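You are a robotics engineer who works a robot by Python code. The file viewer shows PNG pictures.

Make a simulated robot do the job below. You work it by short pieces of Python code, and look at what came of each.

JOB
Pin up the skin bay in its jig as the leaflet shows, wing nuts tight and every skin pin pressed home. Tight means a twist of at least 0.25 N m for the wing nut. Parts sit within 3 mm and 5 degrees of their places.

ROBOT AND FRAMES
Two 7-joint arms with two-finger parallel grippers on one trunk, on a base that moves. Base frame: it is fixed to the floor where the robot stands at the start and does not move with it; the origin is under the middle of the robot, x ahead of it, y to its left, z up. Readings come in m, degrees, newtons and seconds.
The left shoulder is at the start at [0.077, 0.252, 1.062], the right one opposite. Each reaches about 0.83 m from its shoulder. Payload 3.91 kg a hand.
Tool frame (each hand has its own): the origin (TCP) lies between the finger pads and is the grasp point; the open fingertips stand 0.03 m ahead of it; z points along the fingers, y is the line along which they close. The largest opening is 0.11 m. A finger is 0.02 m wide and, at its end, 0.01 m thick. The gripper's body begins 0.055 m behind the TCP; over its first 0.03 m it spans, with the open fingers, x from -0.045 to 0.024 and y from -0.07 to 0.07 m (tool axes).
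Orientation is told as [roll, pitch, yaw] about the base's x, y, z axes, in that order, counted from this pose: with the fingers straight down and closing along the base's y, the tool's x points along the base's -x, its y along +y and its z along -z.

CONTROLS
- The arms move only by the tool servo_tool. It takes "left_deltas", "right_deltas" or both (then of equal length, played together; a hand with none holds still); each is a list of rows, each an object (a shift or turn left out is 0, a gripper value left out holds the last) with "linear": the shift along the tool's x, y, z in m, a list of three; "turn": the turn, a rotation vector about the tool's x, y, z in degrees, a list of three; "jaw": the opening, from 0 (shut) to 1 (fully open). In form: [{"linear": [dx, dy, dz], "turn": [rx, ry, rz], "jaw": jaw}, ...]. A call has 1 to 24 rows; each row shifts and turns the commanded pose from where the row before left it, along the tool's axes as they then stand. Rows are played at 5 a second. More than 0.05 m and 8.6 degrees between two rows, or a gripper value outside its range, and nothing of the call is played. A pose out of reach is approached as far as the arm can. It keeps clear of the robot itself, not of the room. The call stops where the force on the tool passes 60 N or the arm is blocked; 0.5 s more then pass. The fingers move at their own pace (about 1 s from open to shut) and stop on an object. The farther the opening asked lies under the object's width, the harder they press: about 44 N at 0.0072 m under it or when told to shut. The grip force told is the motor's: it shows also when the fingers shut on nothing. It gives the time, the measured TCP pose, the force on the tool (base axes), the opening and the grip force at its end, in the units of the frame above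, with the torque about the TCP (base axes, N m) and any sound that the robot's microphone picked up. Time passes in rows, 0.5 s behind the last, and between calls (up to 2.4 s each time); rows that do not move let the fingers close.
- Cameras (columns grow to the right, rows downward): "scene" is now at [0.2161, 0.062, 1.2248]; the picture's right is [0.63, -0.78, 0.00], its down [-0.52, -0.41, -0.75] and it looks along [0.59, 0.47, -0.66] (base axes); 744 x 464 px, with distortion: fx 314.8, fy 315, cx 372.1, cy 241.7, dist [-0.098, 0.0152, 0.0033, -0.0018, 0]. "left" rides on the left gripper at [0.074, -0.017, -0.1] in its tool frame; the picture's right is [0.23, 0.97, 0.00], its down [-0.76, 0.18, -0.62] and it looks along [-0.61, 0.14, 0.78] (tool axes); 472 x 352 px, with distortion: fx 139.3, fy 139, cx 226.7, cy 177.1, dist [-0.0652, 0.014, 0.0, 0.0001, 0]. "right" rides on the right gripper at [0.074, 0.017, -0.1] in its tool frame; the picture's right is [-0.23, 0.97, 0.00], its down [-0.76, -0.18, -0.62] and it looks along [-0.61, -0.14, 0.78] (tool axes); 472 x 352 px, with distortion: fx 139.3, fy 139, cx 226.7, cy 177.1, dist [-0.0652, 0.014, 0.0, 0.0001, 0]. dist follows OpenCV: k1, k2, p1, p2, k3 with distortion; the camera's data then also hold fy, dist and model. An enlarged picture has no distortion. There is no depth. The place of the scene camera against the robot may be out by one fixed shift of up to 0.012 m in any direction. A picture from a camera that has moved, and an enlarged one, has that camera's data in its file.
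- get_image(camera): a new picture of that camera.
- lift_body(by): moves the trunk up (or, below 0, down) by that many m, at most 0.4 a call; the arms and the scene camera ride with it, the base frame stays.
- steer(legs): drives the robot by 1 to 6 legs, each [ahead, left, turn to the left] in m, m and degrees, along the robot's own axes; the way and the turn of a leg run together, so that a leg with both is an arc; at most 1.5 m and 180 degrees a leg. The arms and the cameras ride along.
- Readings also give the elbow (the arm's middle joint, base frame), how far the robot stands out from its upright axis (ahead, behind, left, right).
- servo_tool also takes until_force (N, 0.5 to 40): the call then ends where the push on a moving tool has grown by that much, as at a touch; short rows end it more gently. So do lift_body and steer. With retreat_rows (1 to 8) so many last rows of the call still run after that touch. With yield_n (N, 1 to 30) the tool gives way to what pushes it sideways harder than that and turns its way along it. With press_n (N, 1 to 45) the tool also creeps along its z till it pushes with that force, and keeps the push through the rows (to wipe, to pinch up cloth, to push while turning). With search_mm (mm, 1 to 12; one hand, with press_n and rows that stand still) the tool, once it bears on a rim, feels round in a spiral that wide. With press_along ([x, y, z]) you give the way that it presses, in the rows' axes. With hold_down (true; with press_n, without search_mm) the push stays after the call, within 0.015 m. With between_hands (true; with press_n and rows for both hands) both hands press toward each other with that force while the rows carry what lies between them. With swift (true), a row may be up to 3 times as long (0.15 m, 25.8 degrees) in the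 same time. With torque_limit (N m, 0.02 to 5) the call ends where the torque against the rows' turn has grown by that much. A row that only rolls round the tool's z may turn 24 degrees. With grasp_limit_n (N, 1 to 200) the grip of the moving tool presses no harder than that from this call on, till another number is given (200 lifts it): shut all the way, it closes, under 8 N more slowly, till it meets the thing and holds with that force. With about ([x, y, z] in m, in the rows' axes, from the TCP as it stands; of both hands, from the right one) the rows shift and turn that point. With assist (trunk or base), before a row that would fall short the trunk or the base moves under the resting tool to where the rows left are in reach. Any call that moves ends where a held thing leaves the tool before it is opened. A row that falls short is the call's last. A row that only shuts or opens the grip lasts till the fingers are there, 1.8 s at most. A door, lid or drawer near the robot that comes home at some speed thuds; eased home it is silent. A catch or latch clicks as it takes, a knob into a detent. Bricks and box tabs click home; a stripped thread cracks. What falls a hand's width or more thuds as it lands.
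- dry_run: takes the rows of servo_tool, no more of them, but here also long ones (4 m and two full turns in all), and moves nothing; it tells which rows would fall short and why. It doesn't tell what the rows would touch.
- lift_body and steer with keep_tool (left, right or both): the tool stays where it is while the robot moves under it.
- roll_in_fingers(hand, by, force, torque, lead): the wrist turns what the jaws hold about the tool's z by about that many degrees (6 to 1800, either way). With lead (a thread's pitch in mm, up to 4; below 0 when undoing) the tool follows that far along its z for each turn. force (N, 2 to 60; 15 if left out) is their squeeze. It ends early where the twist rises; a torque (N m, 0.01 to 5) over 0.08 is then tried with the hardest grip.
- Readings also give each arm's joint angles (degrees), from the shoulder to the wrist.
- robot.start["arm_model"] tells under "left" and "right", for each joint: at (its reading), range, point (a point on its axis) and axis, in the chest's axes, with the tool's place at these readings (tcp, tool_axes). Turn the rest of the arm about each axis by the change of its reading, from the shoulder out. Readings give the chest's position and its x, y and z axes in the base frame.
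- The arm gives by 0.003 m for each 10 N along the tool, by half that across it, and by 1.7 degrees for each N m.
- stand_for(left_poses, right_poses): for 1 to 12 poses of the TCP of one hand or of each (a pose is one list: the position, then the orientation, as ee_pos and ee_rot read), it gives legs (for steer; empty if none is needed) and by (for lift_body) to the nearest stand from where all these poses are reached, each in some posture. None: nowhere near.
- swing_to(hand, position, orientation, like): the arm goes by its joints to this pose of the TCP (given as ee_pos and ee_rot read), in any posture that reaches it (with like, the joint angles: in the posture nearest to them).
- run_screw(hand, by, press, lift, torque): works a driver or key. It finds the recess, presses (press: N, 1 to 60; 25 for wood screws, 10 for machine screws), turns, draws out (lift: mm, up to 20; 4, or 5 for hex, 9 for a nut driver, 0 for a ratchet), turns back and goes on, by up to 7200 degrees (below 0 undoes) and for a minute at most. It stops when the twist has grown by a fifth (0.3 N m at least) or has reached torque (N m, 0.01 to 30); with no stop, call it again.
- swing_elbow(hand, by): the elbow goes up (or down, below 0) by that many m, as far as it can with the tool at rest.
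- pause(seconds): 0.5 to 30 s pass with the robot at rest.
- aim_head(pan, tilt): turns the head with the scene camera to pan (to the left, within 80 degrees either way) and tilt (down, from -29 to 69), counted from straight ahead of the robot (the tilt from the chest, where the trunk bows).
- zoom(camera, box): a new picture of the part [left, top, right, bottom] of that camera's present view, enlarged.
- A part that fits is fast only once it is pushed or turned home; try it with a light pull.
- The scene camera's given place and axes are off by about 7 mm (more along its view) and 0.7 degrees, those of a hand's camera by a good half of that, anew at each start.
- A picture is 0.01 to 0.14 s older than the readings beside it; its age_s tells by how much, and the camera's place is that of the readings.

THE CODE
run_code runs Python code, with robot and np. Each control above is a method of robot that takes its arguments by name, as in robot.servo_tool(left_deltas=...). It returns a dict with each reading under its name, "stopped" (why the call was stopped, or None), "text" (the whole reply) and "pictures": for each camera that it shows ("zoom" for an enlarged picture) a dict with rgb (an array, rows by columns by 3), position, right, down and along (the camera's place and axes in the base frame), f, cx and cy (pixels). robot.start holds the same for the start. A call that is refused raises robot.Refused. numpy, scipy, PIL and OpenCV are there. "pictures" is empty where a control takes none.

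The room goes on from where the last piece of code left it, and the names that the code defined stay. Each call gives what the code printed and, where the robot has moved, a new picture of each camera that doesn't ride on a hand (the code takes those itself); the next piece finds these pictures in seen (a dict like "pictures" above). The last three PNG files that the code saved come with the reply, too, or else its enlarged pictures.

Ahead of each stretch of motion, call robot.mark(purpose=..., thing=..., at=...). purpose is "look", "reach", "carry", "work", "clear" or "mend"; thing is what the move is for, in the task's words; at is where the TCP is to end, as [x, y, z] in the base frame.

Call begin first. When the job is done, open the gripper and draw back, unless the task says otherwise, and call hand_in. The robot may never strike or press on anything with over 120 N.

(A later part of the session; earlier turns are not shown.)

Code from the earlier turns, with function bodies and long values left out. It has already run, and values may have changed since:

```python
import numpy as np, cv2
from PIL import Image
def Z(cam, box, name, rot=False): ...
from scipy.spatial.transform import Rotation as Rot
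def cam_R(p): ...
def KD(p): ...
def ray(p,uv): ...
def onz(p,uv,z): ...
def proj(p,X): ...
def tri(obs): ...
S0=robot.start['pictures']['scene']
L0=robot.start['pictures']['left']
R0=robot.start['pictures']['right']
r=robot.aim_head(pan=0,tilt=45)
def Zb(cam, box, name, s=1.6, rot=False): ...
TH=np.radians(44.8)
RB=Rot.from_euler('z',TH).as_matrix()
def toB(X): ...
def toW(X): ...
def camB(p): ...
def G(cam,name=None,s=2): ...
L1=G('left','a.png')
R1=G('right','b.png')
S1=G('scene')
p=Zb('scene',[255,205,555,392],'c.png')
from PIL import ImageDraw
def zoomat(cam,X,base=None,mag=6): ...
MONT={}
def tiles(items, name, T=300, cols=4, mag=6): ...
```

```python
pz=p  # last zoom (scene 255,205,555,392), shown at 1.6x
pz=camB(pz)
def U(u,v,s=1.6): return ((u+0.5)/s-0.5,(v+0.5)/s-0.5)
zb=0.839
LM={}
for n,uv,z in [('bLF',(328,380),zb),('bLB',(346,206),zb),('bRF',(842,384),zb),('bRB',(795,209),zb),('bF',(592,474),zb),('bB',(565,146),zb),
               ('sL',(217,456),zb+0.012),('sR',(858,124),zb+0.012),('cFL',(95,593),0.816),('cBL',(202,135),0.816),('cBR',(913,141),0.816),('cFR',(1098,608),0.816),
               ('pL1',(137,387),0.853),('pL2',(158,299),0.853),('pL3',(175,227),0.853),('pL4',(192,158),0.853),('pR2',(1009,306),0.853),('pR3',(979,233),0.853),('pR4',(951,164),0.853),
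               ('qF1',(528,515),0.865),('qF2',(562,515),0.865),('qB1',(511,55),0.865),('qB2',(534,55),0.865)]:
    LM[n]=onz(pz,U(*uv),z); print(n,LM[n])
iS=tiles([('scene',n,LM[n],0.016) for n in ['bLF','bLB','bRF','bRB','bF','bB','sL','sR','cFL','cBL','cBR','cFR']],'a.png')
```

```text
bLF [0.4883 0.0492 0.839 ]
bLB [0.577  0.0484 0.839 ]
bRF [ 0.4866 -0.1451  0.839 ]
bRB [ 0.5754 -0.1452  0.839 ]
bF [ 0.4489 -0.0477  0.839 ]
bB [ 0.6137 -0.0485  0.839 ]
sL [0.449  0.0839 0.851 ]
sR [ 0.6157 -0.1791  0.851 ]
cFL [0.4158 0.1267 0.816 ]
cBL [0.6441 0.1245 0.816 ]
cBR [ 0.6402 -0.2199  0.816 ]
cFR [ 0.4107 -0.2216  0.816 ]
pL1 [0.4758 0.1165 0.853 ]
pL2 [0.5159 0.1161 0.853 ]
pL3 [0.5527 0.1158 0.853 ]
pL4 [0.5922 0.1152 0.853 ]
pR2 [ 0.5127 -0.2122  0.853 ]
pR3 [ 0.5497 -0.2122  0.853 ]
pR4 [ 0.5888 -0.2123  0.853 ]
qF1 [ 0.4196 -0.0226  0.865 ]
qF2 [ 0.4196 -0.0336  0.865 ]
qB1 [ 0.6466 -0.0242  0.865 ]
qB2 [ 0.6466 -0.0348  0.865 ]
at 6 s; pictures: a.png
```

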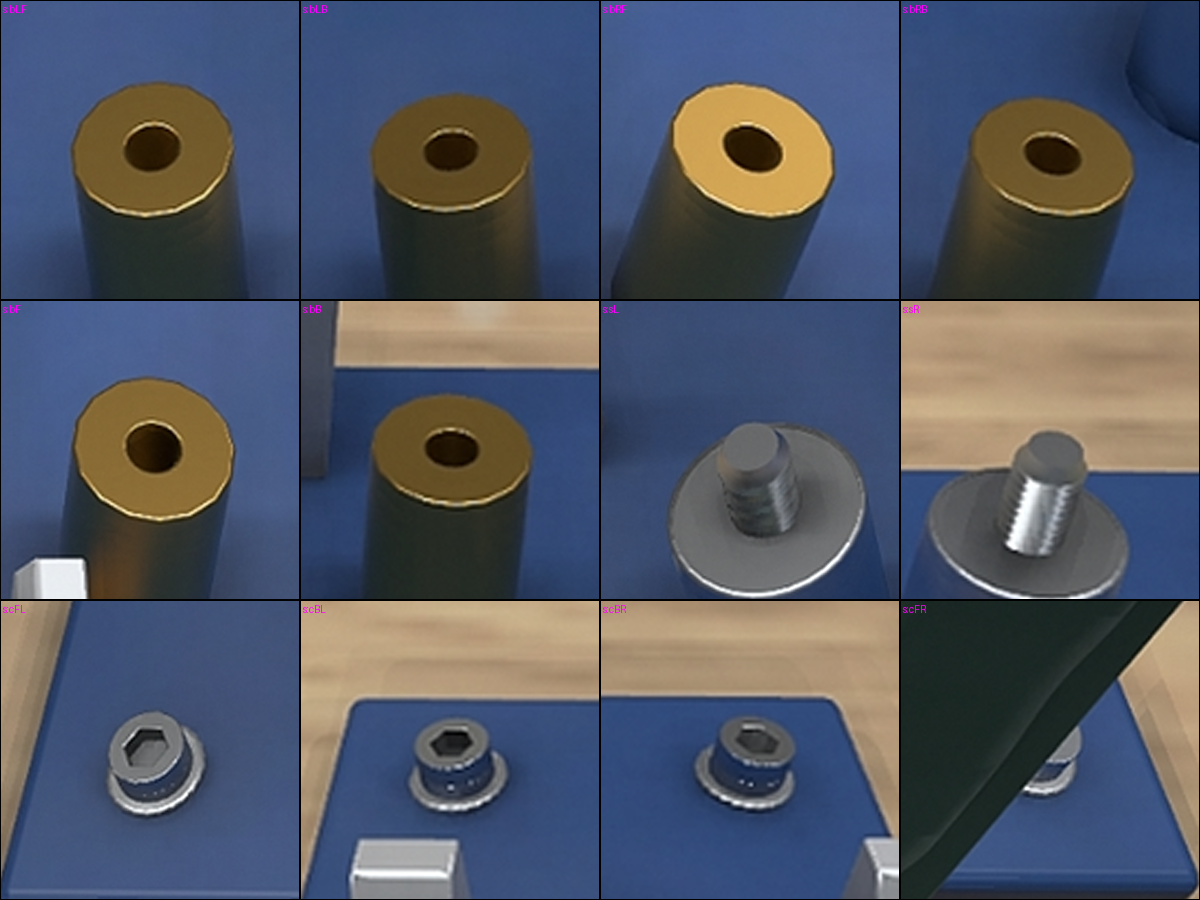

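```python
OBS=[]  # (label, p, uv, sigma_px)
def add(info,picks,sig=2.0):
    for i,uv in picks.items():
        q=info[i]; OBS.append((q['lab'],{k:v for k,v in q.items() if k not in('rgb','full')},uv,sig))
add(iS,{0:(152,148),1:(450.5,151),2:(752.5,148.5),3:(1052,154.5),4:(153.5,447),5:(451,448.5),6:(750,447),7:(1055,452),8:(146,746),9:(451,742),10:(757,740)})
LM['fR']=onz(S1,(204,352),0.802); LM['fL']=onz(S1,(98,345),0.802); LM['t1h1']=onz(S1,(155,277),0.802)
LM['kFL']=onz(S1,(628,364.5),0.815); LM['kF']=onz(S1,(714,363),0.815)
iL=tiles([('left',n,LM[n],0.022) for n in ['bLF','bLB','bB','sL','cFL','fR','fL','t1h1']]+[('scene',n,LM[n],0.02) for n in ['fR','fL','t1h1','kFL']],'a.png')
iR=tiles([('right',n,LM[n],0.022) for n in ['bRF','bF','sL','cFL','cFR','fR','kFL','kF','bRB']]+[('scene',n,LM[n],0.02) for n in ['kF']],'b.png')
```

```text
at 6 s; pictures: a.png, b.png
```

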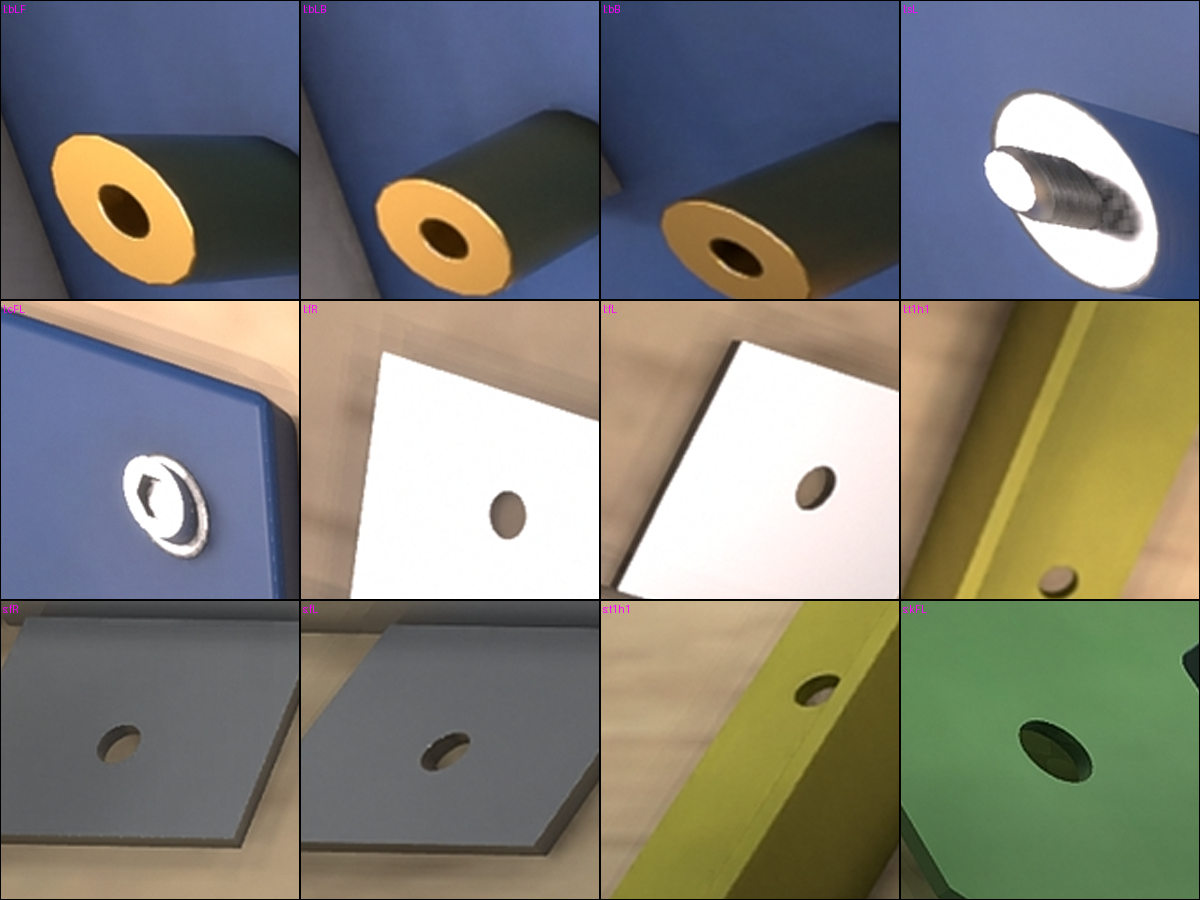

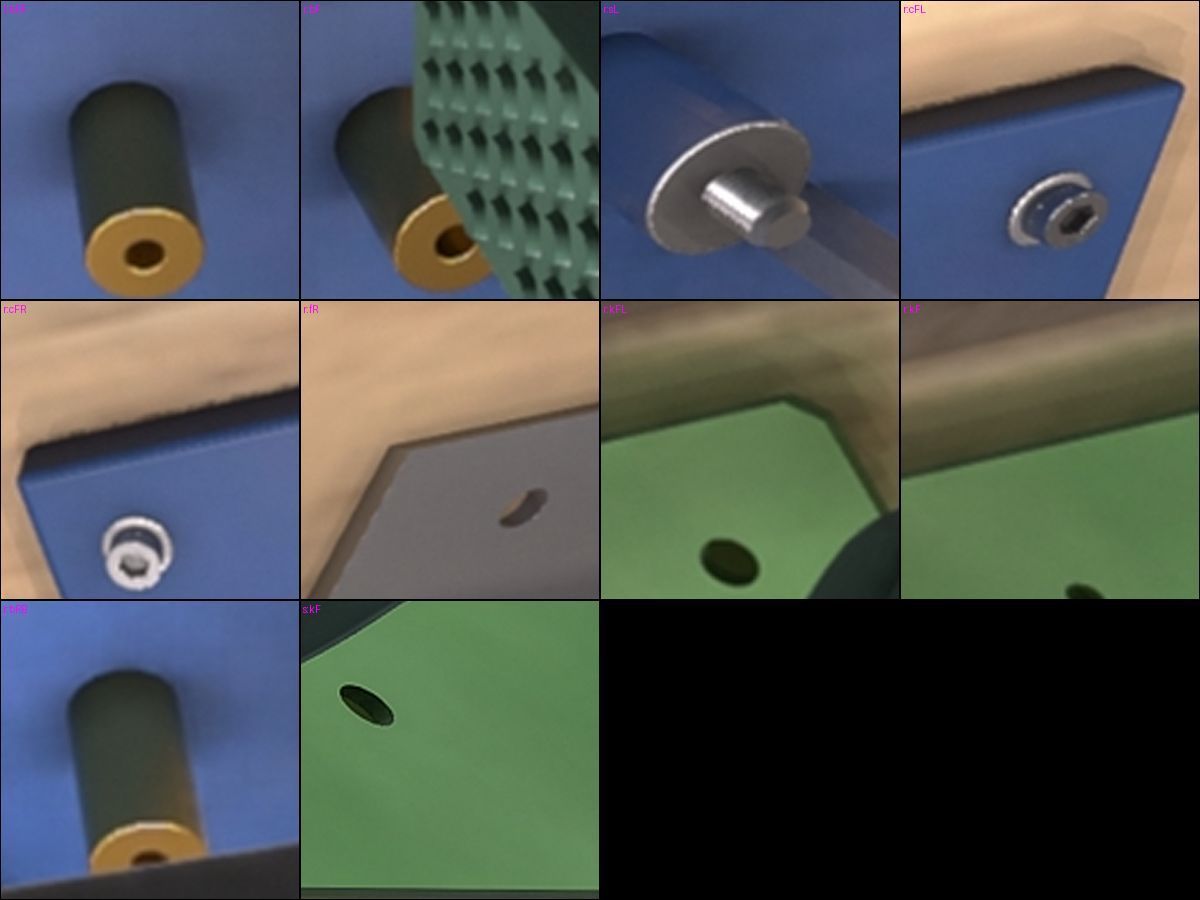

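```python
add(iL,{0:(123.5,210),1:(444,238),2:(736,257),3:(1010,179),4:(154,495),5:(507.5,514.5),6:(815,487.5),7:(1058,581),8:(119,743.5),9:(445.5,751),10:(819,690.5),11:(1056,751)})
add(iR,{0:(144,254),1:(456,242),2:(780,223),3:(1076,219),4:(133,565),5:(523.5,507.5),6:(730,562),7:(1085,597),9:(367,705)})
S0b=camB(S0);S0b['cam']='scene';L0b=camB(L0);L0b['cam']='left';R0b=camB(R0);R0b['cam']='right'
Image.fromarray(cv2.resize(L0['rgb'][0:190,60:440],None,fx=3,fy=3,interpolation=cv2.INTER_CUBIC)).save('a.png')
Image.fromarray(cv2.resize(S0['rgb'][215:385,190:470],None,fx=4,fy=4,interpolation=cv2.INTER_CUBIC)).save('b.png')
Image.fromarray(cv2.resize(S0['rgb'][210:380,440:720],None,fx=4,fy=4,interpolation=cv2.INTER_CUBIC)).save('c.png')
```

```text
at 6 s; pictures: a.png, b.png, c.png
```

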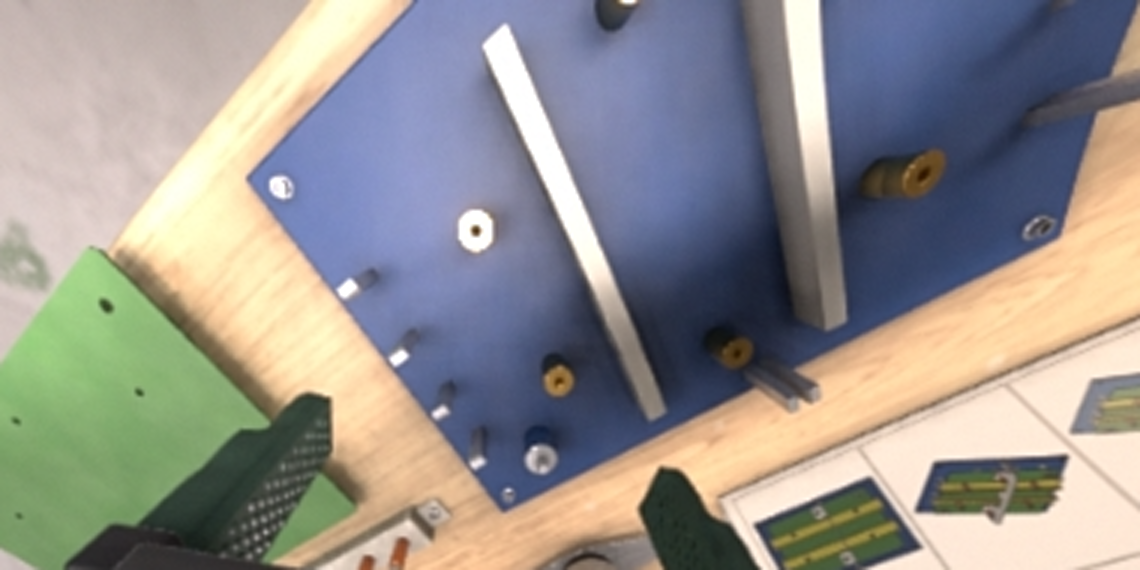

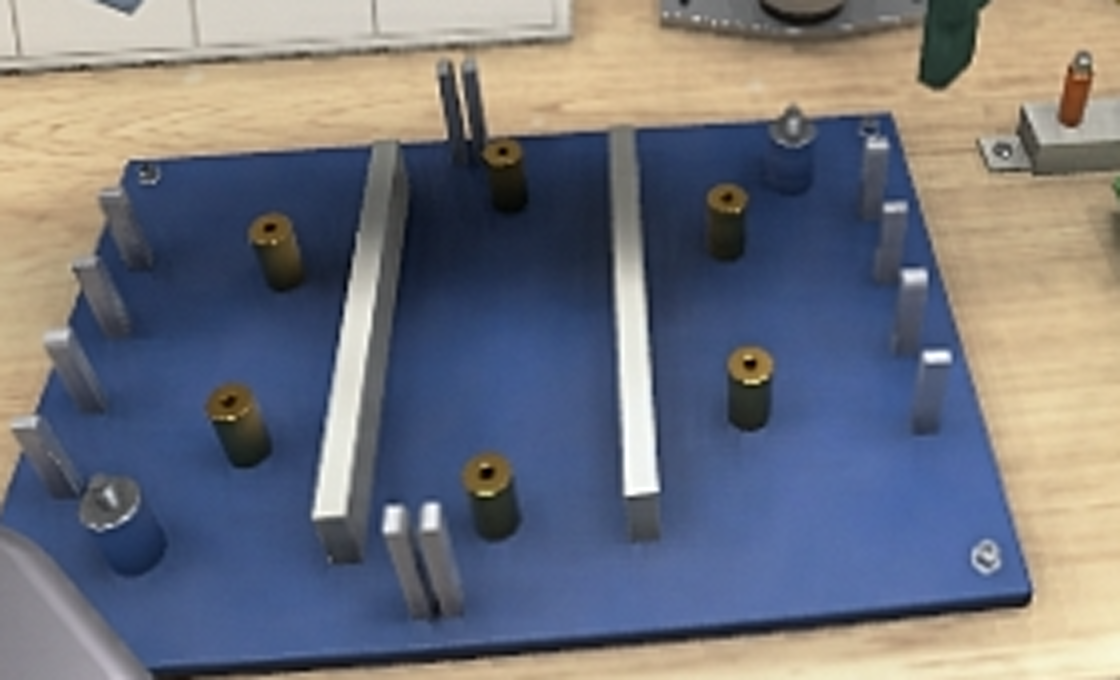

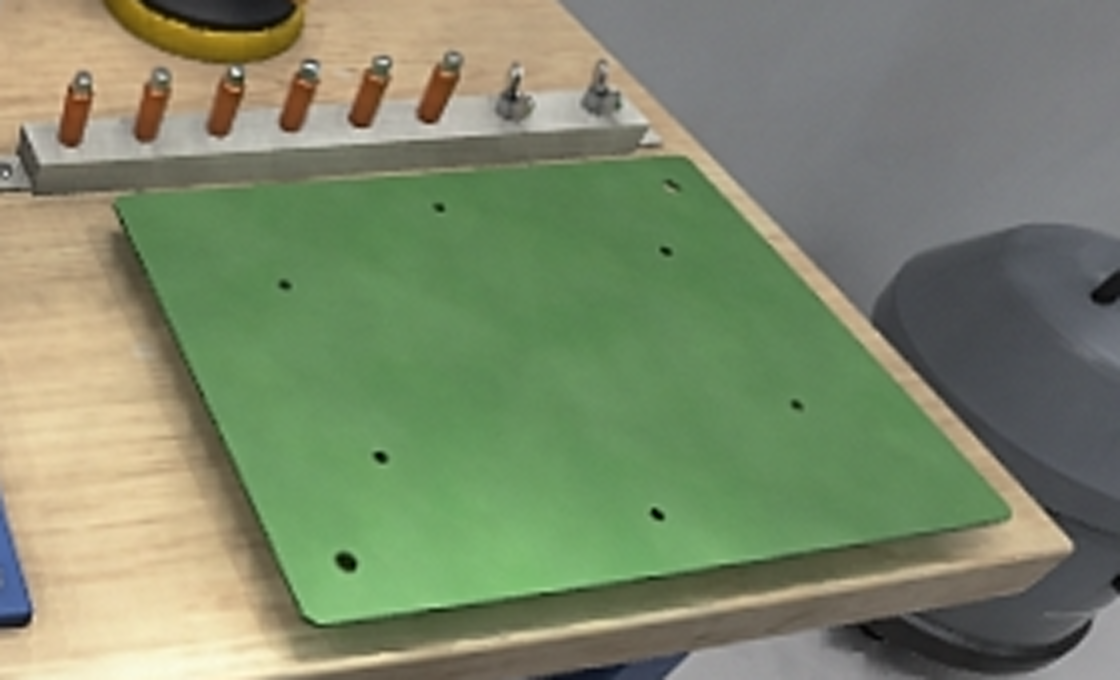

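```python
from scipy.optimize import least_squares
def addn(p,x0,y0,s,d,sig=0.4):
    q={k:v for k,v in p.items() if k!='rgb'}
    for lab,(u,v) in d.items(): OBS.append((lab,q,((u+.5)/s-.5+x0,(v+.5)/s-.5+y0),sig))
addn(L0b,60,0,3,{'bRF':(476,230.5),'bRB':(559,381),'bB':(735,353),'bLB':(924,174),'cFR':(280,186),'sR':(538,458),'kFL':(106,305),'kLF':(139,392.5),'kF':(16,421)})
addn(S0b,190,215,4,{'bLF':(229,401),'bLB':(269,228),'bF':(486,473),'bB':(503,151),'bRF':(750,364),'bRB':(727,198),'cFR':(987,553)})
addn(S0b,440,210,4,{'kFL':(346,561),'kLF':(380,457),'kF':(657,514),'kRF':(797,405),'kLB':(284,285),'kB':(439,207.5),'kRB':(665,251),'kBR':(672,185.5),
   'n1':(84,75),'n2':(161,73),'n3':(236,70),'n4':(310,65),'n5':(382,61),'n6':(454,56)})
CAL={c:np.zeros(6) for c in('scene','left','right')}
GROUPS={'b':['bLF','bLB','bRF','bRB','bF','bB'],'s':['sL','sR'],'c':['cFL','cBL','cBR','cFR'],'f':['fR','fL','t1h1'],'k':['kFL','kLF','kF','kRF','kLB','kB','kRB','kBR'],'n':['n1','n2','n3','n4','n5','n6']}
ZP={}
def vkey(p): return (p['cam'],)+tuple(np.round(p['position'],4))+tuple(np.round(p['along'],3))
def nrm(p,uv):
    K,D=KD(p)
    return cv2.undistortPointsIter(np.array([[uv]],float),K,D,None,None,(cv2.TERM_CRITERIA_COUNT|cv2.TERM_CRITERIA_EPS,100,1e-10))[0,0]
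def corr(p,cal=None):
    c=CAL[p['cam']] if cal is None else cal
    R=cam_R(p); q=dict(p)
    q['position']=np.array(p['position'])+R@c[:3]
    R2=R@Rot.from_rotvec(c[3:]).as_matrix()
    q['right'],q['down'],q['along']=R2.T
    return q
VIEW={}
def BA(verbose=True,spos=0.0008,srot=0.1,extra=None):
    labs=sorted({o[0] for o in OBS}); views=sorted({vkey(o[1]) for o in OBS}); cams=['scene','left','right']
    for l in labs:
        if l not in LM:
            o=[o for o in OBS if o[0]==l][0]; LM[l]=onz(o[1],o[2],0.83)
    li=np.array([labs.index(o[0]) for o in OBS]); vi=np.array([views.index(vkey(o[1])) for o in OBS]); ci=np.array([cams.index(o[1]['cam']) for o in OBS])
    P=np.array([o[1]['position'] for o in OBS]); Rn=np.array([cam_R(o[1]) for o in OBS]); N=np.array([nrm(o[1],o[2]) for o in OBS]); W=np.array([o[1]['f']/o[3] for o in OBS])
    nl,nv=len(labs),len(views)
    sc=np.array([[.006,.006,.008]+[np.radians(.5)]*3,[.003,.003,.004]+[np.radians(.3)]*3,[.003,.003,.004]+[np.radians(.3)]*3])
    sv=np.array([spos]*3+[np.radians(srot)]*3)
    def un(x): return x[:18].reshape(3,6),x[18:18+6*nv].reshape(nv,6),x[18+6*nv:].reshape(nl,3)
    def f(x):
        C,V,X=un(x)
        Xc=np.einsum('nij,ni->nj',Rn,X[li]-P)-C[ci,:3]-V[vi,:3]
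        Xc=Rot.from_rotvec(C[ci,3:]+V[vi,3:]).inv().apply(Xc)
        r=[((Xc[:,:2]/Xc[:,2:]-N)*W[:,None]).ravel(),(C/sc).ravel(),(V/sv).ravel()]
        for g,ls in GROUPS.items():
            ix=[labs.index(l) for l in ls if l in labs]
            if ix: z=X[ix,2]; r.append((z-z.mean())/0.0002)
        r.append(np.array([(X[i,2]-ZP.get(l,(0.83,0.1))[0])/ZP.get(l,(0.83,0.1))[1] for i,l in enumerate(labs)]))
        if extra: r.append(extra({l:X[i] for i,l in enumerate(labs)}))
        return np.concatenate(r)
    x0=np.concatenate([np.concatenate([CAL[c] for c in cams]),np.zeros(6*nv),np.concatenate([LM[l] for l in labs])])
    s=least_squares(f,x0,x_scale=0.001,loss='soft_l1',f_scale=2.0)
    C,V,X=un(s.x); cov=np.linalg.pinv(s.jac.T@s.jac); sd=np.sqrt(np.diag(cov)); Cs,Vs,Xs=un(sd)
    for i,c in enumerate(cams): CAL[c]=C[i]
    for i,l in enumerate(labs): LM[l]=X[i]
    for i,v in enumerate(views): VIEW[v]=V[i]
    res=s.fun[:2*len(OBS)].reshape(-1,2)
    print('rms',res.std(),'cost',s.cost,[(OBS[i][0],OBS[i][1]['cam'],res[i].round(1)) for i in range(len(OBS)) if np.abs(res[i]).max()>2.5])
    for i,c in enumerate(cams): print(c,(C[i,:3]*1000).round(1),np.degrees(C[i,3:]).round(2),'sd',(Cs[i,:3]*1000).round(1),np.degrees(Cs[i,3:]).round(2))
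    if verbose:
        for i,v in enumerate(views): print(v[0],np.array(v[1:4]),(V[i,:3]*1000).round(1),np.degrees(V[i,3:]).round(2))
    for i,l in enumerate(labs):
        if verbose is True or (verbose and l in verbose): print(l,X[i],(Xs[i]*1000).round(1))
BA()
```

```text
rms 0.9058306590430507 cost 34.26208693838223 [('sR', 'left', array([4. , 7.8]))]
scene [-1.2 -6.6 -8.4] [ 0.77 -0.18 -0.37] sd [1.7 2.4 2.3] [0.17 0.17 0.15]
left [0.2 0.2 2.4] [-0.22 -0.04  0.2 ] sd [2.  2.4 3. ] [0.22 0.16 0.17]
right [ 2.6 -2.4 -0.4] [ 0.08 -0.05  0.13] sd [1.8 2.2 2.6] [0.24 0.17 0.17]
left [0.4425 0.2545 1.1024] [-0.  -0.4  0.1] [ 0.02 -0.01  0.06]
left [ 0.4932 -0.1299  1.1023] [ 0.1  0.4 -0. ] [-0.05  0.01 -0.04]
right [ 0.2567 -0.1422  1.1353] [ 0.2 -0.2 -0. ] [ 0.01 -0.01  0.01]
scene [ 0.197  -0.1083  1.2248] [ 0.  -0.2  0.3] [ 0.01  0.   -0.01]
scene [ 0.2343 -0.0001  1.2186] [-0.   0.1 -0.4] [ 0.01 -0.01  0.  ]
bB [ 0.6265 -0.0467  0.8468] [3.7 2.1 3.4]
bF [ 0.4567 -0.0468  0.847 ] [2.7 1.8 3.4]
bLB [0.587  0.0523 0.847 ] [3.5 2.  3.4]
bLF [0.4961 0.0521 0.8469] [2.9 1.8 3.4]
bRB [ 0.5867 -0.1456  0.8469] [3.5 2.2 3.4]
bRF [ 0.496  -0.1458  0.8469] [3.  2.  3.4]
cBL [0.6598 0.1313 0.8213] [4.1 2.4 3.5]
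cBR [ 0.6593 -0.2243  0.8213] [4.2 2.7 3.5]
cFL [0.4228 0.1314 0.8213] [2.6 1.9 3.5]
cFR [ 0.4226 -0.2247  0.8213] [2.7 2.2 3.5]
fL [0.439  0.4209 0.8067] [3.  3.3 3.6]
fR [0.4373 0.2506 0.8067] [2.8 2.4 3.6]
kB [ 0.5762 -0.4859  0.8311] [4.1 4.2 3.5]
kBR [ 0.5785 -0.6197  0.8311] [4.3 5.4 3.5]
kF [ 0.4067 -0.4867  0.8311] [2.9 3.9 3.5]
kFL [ 0.4048 -0.3534  0.8311] [2.7 2.9 3.5]
kLB [ 0.537  -0.3875  0.8311] [3.7 3.4 3.5]
kLF [ 0.4463 -0.388   0.8311] [3.  3.2 3.5]
kRB [ 0.5368 -0.5846  0.8311] [4.  5.  3.5]
kRF [ 0.4463 -0.5858  0.8311] [3.4 4.9 3.5]
n1 [ 0.6919 -0.345   0.83  ] [50.2 24.2 40.8]
n2 [ 0.6899 -0.3872  0.83  ] [50.  28.4 40.8]
n3 [ 0.6889 -0.4294  0.83  ] [49.9 32.7 40.8]
n4 [ 0.6896 -0.4729  0.83  ] [50.  37.1 40.8]
n5 [ 0.6897 -0.5161  0.83  ] [50.  41.4 40.8]
n6 [ 0.6906 -0.5611  0.83  ] [50.1 46.  40.8]
sL [0.4545 0.0866 0.8603] [2.7 1.8 3.3]
sR [ 0.6274 -0.18    0.8604] [3.9 2.4 3.3]
t1h1 [0.5849 0.389  0.8066] [3.8 3.3 3.6]
at 6 s; pictures: none, as the robot has not moved
```

```python
OBS[:]=[o for o in OBS if not(o[0]=='sR' and o[1]['cam']=='left')]
BA(verbose=False)
def cv(p):
    q=corr(p); k=vkey(p)
    return corr(q,VIEW[k]) if k in VIEW else q
def ortho(p,z,xr,yr,res=0.0004,grid=0.01,name=None,img=None,marks=None):
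    q=cv(p); img=p['rgb'] if img is None else img
    xs=np.arange(xr[1],xr[0],-res); ys=np.arange(yr[1],yr[0],-res)
    Y,X=np.meshgrid(ys,xs); P=np.stack([X,Y,np.full_like(X,z)],-1).reshape(-1,3)
    Xc=(P-q['position'])@cam_R(q); n=Xc[:,:2]/Xc[:,2:]; K,D=KD(q)
    r2=(n**2).sum(1); rad=1+D[0]*r2+D[1]*r2**2
    u=n[:,0]*rad+2*D[2]*n[:,0]*n[:,1]+D[3]*(r2+2*n[:,0]**2); v=n[:,1]*rad+D[2]*(r2+2*n[:,1]**2)+2*D[3]*n[:,0]*n[:,1]
    u=np.where(Xc[:,2]>0,u*K[0,0]+K[0,2],-10).reshape(X.shape).astype('f'); v=(v*K[1,1]+K[1,2]).reshape(X.shape).astype('f')
    im=Image.fromarray(cv2.remap(img,u,v,cv2.INTER_CUBIC)); d=ImageDraw.Draw(im,'RGBA')
    if grid:
        for x in np.arange(np.ceil(xr[0]/grid)*grid,xr[1],grid):
            r=(xr[1]-x)/res; d.line([0,r,im.width,r],fill=(255,0,0,55)); d.text((2,r),f'{x*1000:.0f}',fill=(255,0,255,255))
        for y in np.arange(np.ceil(yr[0]/grid)*grid,yr[1],grid):
            c=(yr[1]-y)/res; d.line([c,0,c,im.height],fill=(255,0,0,55)); d.text((c+1,2),f'{y*1000:.0f}',fill=(255,0,255,255))
    for m in marks or []:
        c,r=(yr[1]-m[1])/res,(xr[1]-m[0])/res; d.line([c-6,r,c+6,r],fill=(0,255,255,255)); d.line([c,r-6,c,r+6],fill=(0,255,255,255))
    if name: im.save(name)
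    return im
def ZB(cam,box,name=None,s=1.6):
    r=robot.zoom(camera=cam,box=[int(b) for b in box]); p=camB(r['pictures']['zoom']); p['cam']=cam
    if name:
        im=Image.fromarray(p['rgb']); im.resize((int(im.width*s),int(im.height*s)),Image.LANCZOS).save(name)
    return p
ortho(S0b,LM['kF'][2],(0.34,0.72),(-0.70,-0.26),0.0004,0.02,'a.png')
pj=ZB('scene',[255,215,555,410]); 
ortho(pj,LM['bF'][2],(0.35,0.69),(-0.26,0.16),0.00036,0.02,'b.png')
ortho(pj,0.805,(0.33,0.47),(-0.2,0.1),0.00025,0.01,'c.png')
```

```text
rms 0.4311784989256428 cost 15.549862664729412 []
scene [-1.3 -6.  -8.4] [ 0.88 -0.18 -0.39] sd [1.7 2.4 2.3] [0.17 0.17 0.15]
left [0.1 0.3 2.5] [-0.22 -0.06  0.2 ] sd [2.  2.4 3. ] [0.22 0.15 0.17]
right [ 2.8 -2.3 -0.2] [ 0.07 -0.06  0.12] sd [1.8 2.2 2.6] [0.24 0.17 0.17]
at 6 s; pictures: a.png, b.png, c.png
```

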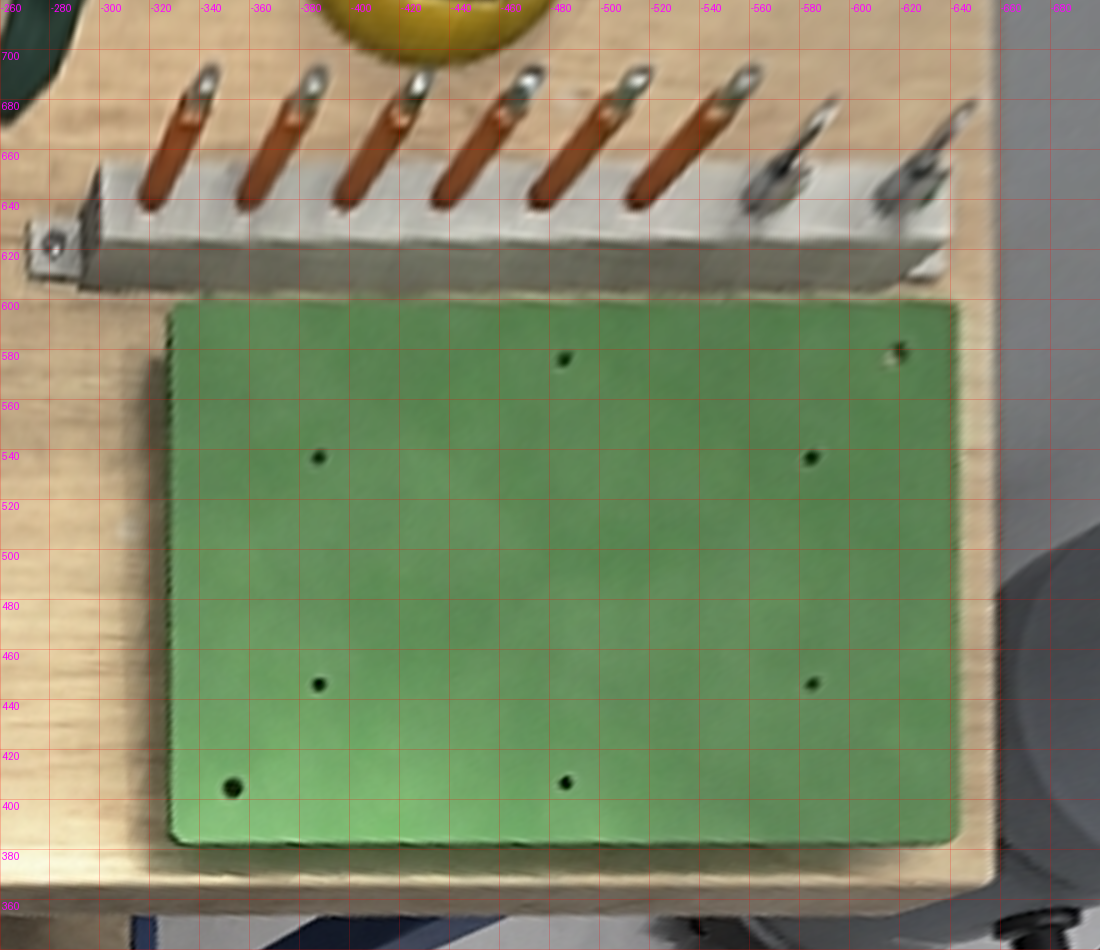

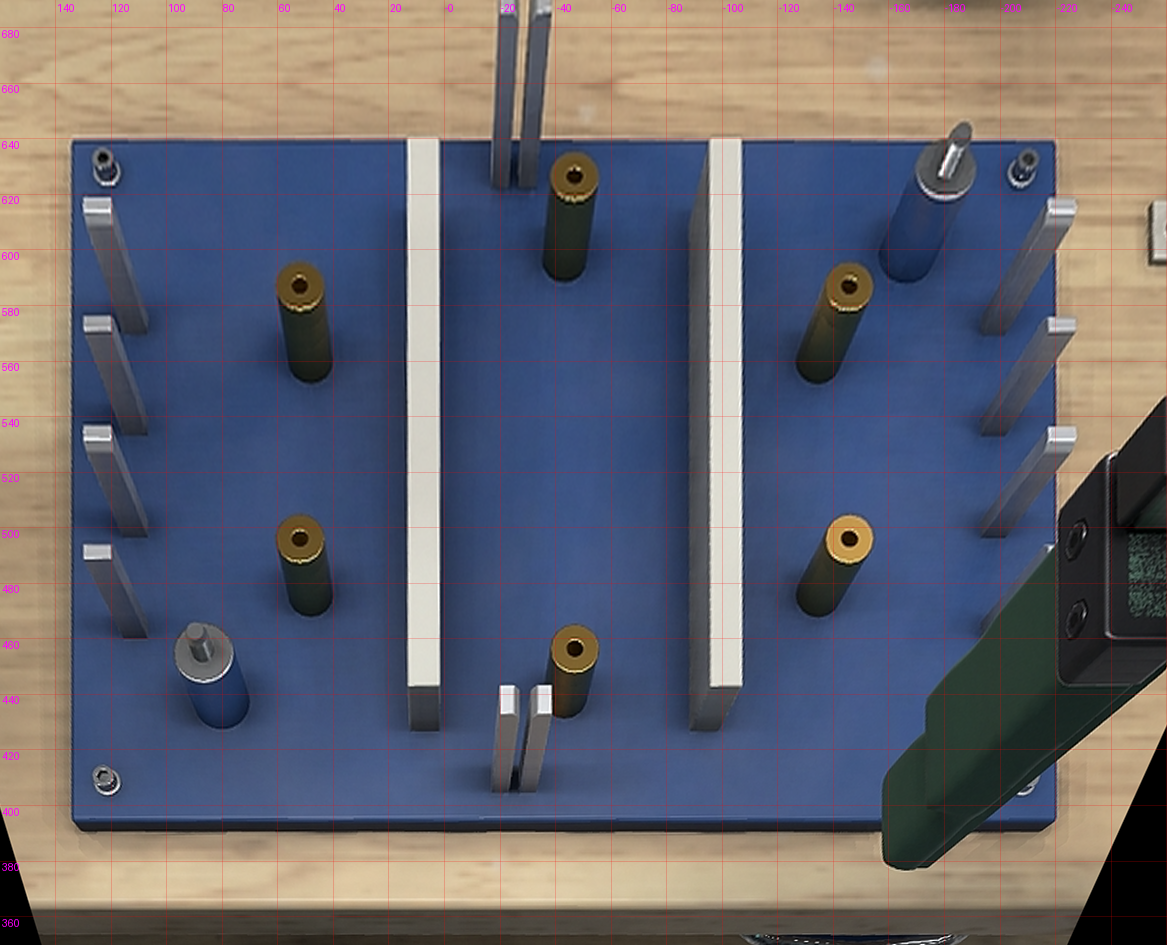

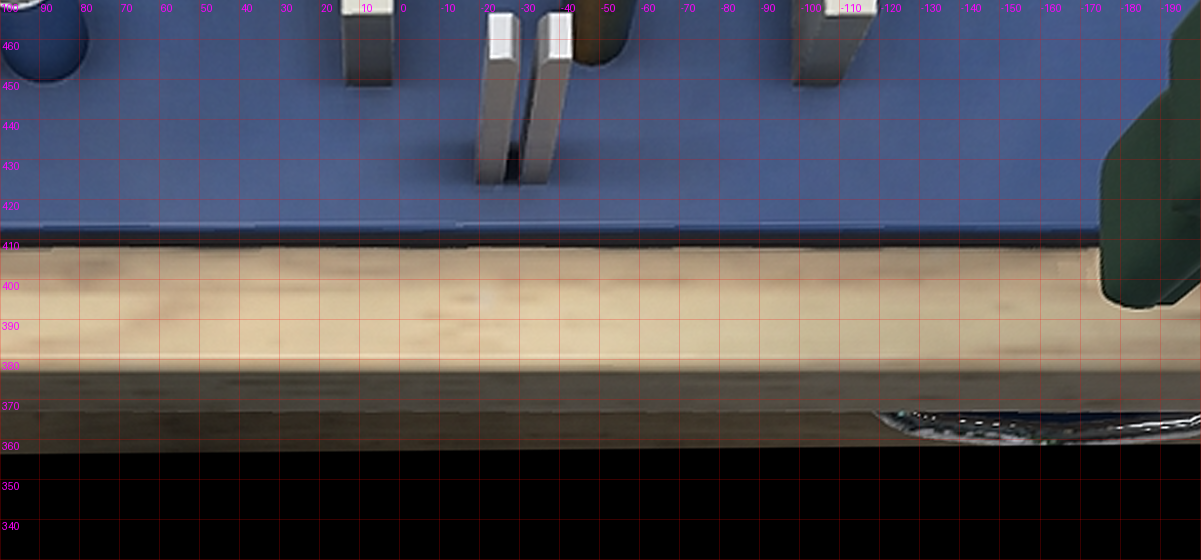

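```python
p1=ZB('scene',[420,130,660,260],'a.png')
p2=ZB('scene',[480,190,744,400],'b.png')
p3=ZB('scene',[30,90,270,260],'c.png')
for uv in [(497,181),(613,180)]: print(onz(cv(S1),uv,0.805))
for uv in [(416,190),(532,181)]: print(onz(cv(S0b),uv,0.805))
```

```text
[ 0.8918 -0.3066  0.805 ]
[ 0.9167 -0.6391  0.805 ]
[ 0.8938 -0.2936  0.805 ]
[ 0.9196 -0.6389  0.805 ]
at 6 s; pictures: a.png, b.png, c.png
```

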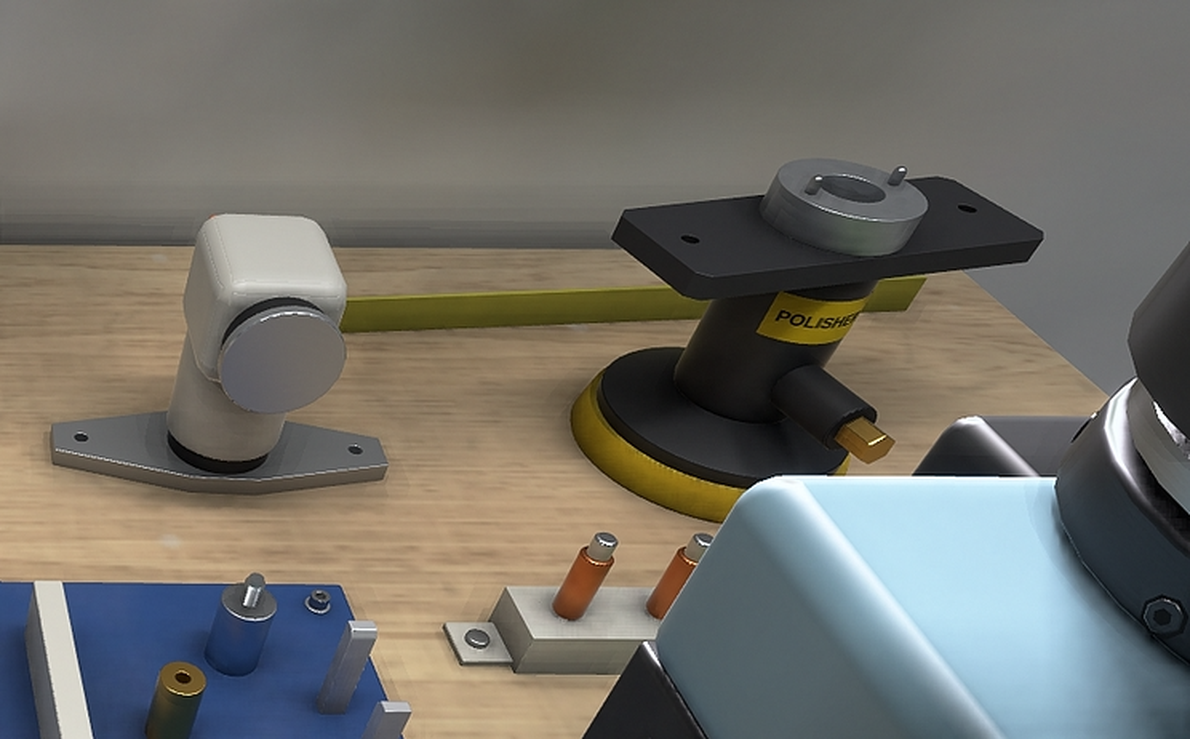

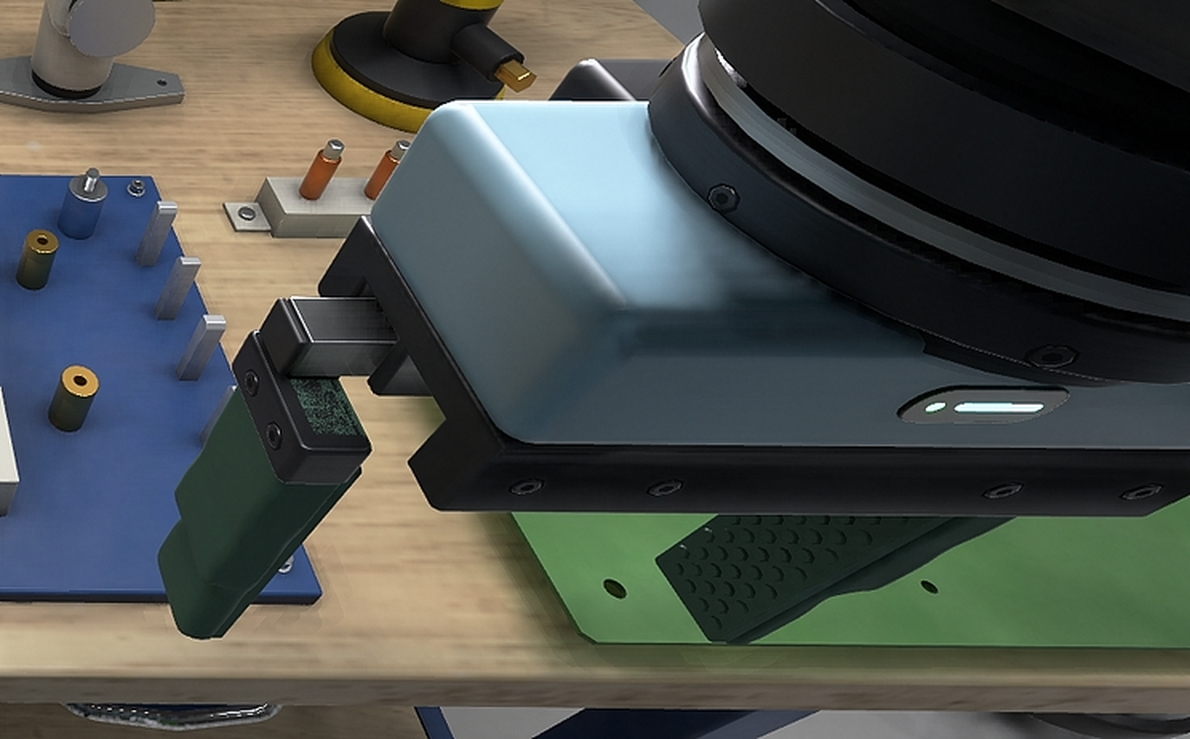

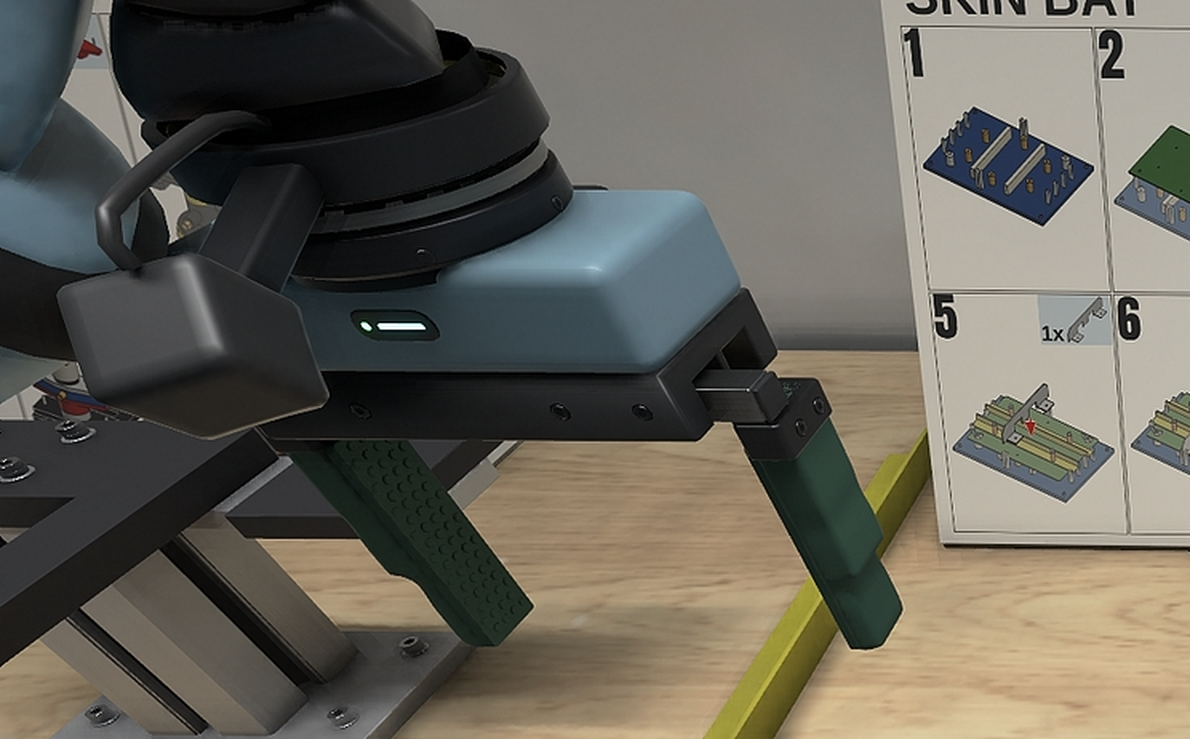

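```python
from scipy.spatial.transform import Slerp
from scipy.interpolate import PchipInterpolator
R00=np.diag([-1.,1,-1])
def rotB(rpy): return RB.T@Rot.from_euler('xyz',rpy,degrees=True).as_matrix()@R00
def rpyW(R): return Rot.from_matrix(RB@R@R00).as_euler('xyz',degrees=True)
def Rz(a): return Rot.from_euler('z',a,degrees=True).as_matrix()
def Ry(a): return Rot.from_euler('y',a,degrees=True).as_matrix()
def Rx(a): return Rot.from_euler('x',a,degrees=True).as_matrix()
def DOWN(yaw=0): return Rz(yaw)@R00
LAST=r
def meas(h,r=None):
    r=r or LAST; return toB(r[h+'_ee_pos']),rotB(r[h+'_ee_rot'])
CMD={h:list(meas(h))+[1.0] for h in('left','right')}
def plan(start,wps,v=0.04,w=7.5,acc=2.0,n=None):
    # wps: list of (pos,R or None,jaw or None); smooth path through them
    P=[np.array(start[0],float)];Rs=[start[1]];J=[start[2]]
    for wp in wps:
        wp=list(wp)+[None]*(3-len(wp))
        P.append(P[-1] if wp[0] is None else np.array(wp[0],float));Rs.append(Rs[-1] if wp[1] is None else wp[1]);J.append(J[-1] if wp[2] is None else wp[2])
    P=np.array(P);RR=Rot.from_matrix(np.array(Rs))
    seg=[max(np.linalg.norm(P[i+1]-P[i])/v,np.degrees((RR[i].inv()*RR[i+1]).magnitude())/w,1e-3) for i in range(len(P)-1)]
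    t=np.r_[0,np.cumsum(seg)]; fp=PchipInterpolator(t,P); fr=Slerp(t,RR)
    td=np.linspace(0,t[-1],600); td[-1]=t[-1]; pd=fp(td); rd=fr(td)
    ds=np.maximum(np.linalg.norm(np.diff(pd,axis=0),axis=1)/v,np.degrees((rd[:-1].inv()*rd[1:]).magnitude())/w)+1e-9
    s=np.r_[0,np.cumsum(ds)]; L=s[-1]
    N=n or max(1,int(np.ceil(L+min(acc,2*L))))
    a=min(acc,N/2); tt=np.linspace(0,N,1001); vel=np.minimum(1,np.minimum(tt,N-tt)/max(a,1e-6)); c=np.r_[0,np.cumsum((vel[1:]+vel[:-1])/2)]; c*=L/c[-1]
    ts=np.clip(np.interp(np.interp(np.arange(1,N+1),tt,c),s,td),0,t[-1]); ts[-1]=t[-1]
    return [(fp(x),fr(x).as_matrix(),float(np.interp(x,t,J))) for x in ts]
def torows(start,poses):
    p,R,j=start; rows=[]
    for q,Q,k in poses:
        row={'linear':[float(x) for x in R.T@(q-p)],'turn':[float(x) for x in Rot.from_matrix(R.T@Q).as_rotvec(degrees=True)]}
        if abs(k-j)>1e-6: row['jaw']=float(np.clip(k,0,1))
        rows.append(row); p,R,j=q,Q,k
    return rows
def status(r,hands=('left','right')):
    print('t',r['time_s'],'stopped:',r['stopped'])
    for h in hands:
        p,R=meas(h,r); e=Rot.from_matrix(R@CMD[h][1].T).as_rotvec(degrees=True)
        print(h,'pos',p,'-cmd',((p-CMD[h][0])*1000).round(1),'rot-cmd',e.round(1),'F',toB(r[h+'_ft_force']).round(1),'M',toB(r[h+'_moment']).round(2),'gap',r[h+'_finger_gap'],'grip',r[h+'_grasp_force'],'q',r[h+'_joint angles'],'elb',toB(r[h+'_elbow']).round(3))
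    known=('time_s','left_','right_','trunk travel','robot x','stands out','chest ','head pan')
    for l in r['text'].split('\n'):
        if not l.startswith(known): print('  >',l)
def play(left=None,right=None,**kw):
    global LAST
    ps={h:list(x) for h,x in(('left',left),('right',right)) if x}
    n=max(len(x) for x in ps.values())
    for h in ps: ps[h]+= [ps[h][-1]]*(n-len(ps[h]))
    k=int(np.ceil(n/24)); m=int(np.ceil(n/k))
    for i in range(0,n,m):
        a={h+'_deltas':torows(CMD[h],ps[h][i:i+m]) for h in ps}
        r=robot.servo_tool(**a,**kw); LAST=r
        for h in ps: CMD[h]=list(ps[h][i:i+m][-1])
        if r['stopped']: break
    status(r,list(ps)); return r
def go(h,wps,v=0.04,w=7.5,acc=2.0,n=None,**kw):
    return play(**{h:plan(CMD[h],wps,v,w,acc,n)},**kw)
def dry(h,wps,start=None,show=True):
    poses=[]; cur=CMD[h]
    for wp in wps:
        wp=list(wp)+[None]*3
        cur=(cur[0] if wp[0] is None else np.array(wp[0],float),cur[1] if wp[1] is None else wp[1],cur[2]); poses.append(cur)
    r=robot.dry_run(**{h+'_deltas':torows(CMD[h],poses)})
    if show: print(r['text'])
    return r
def mark(purpose,thing,at): robot.mark(purpose=purpose,thing=thing,at=[round(float(x),4) for x in toW(at)])
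RUP=np.array([[0,1,0],[0,0,1],[1,0,0]],float).T   # x=left,y=up,z=ahead
RDN=np.array([[0,-1,0],[0,0,-1],[1,0,0]],float).T
for nm,R in(('up',RUP),('down',RDN)):
    print('==',nm)
    dry('right',[([0.31,-0.5155,0.83],R),([0.379,-0.5155,0.83],),([0.379,-0.5155,0.89],),([0.429,-0.076,0.89],),([0.429,-0.076,0.848],),([0.37,-0.076,0.848],)])
```

```text
== up
right hand would fall short: row 1, 2, 3, 4, 5, 6 (row 1: the arm would meet the robot's body; short by 0.381 m and 111.0 degrees; another posture of the arm reaches the last pose; with assist the robot looks for a place from which the rows are in reach)
== down
right hand would fall short: row 1, 2, 3, 4, 5, 6 (row 1: the arm would meet the robot's body; short by 0.387 m and 112.0 degrees; another posture of the arm reaches the last pose; with assist the robot looks for a place from which the rows are in reach)
at 6 s; pictures: scene
```

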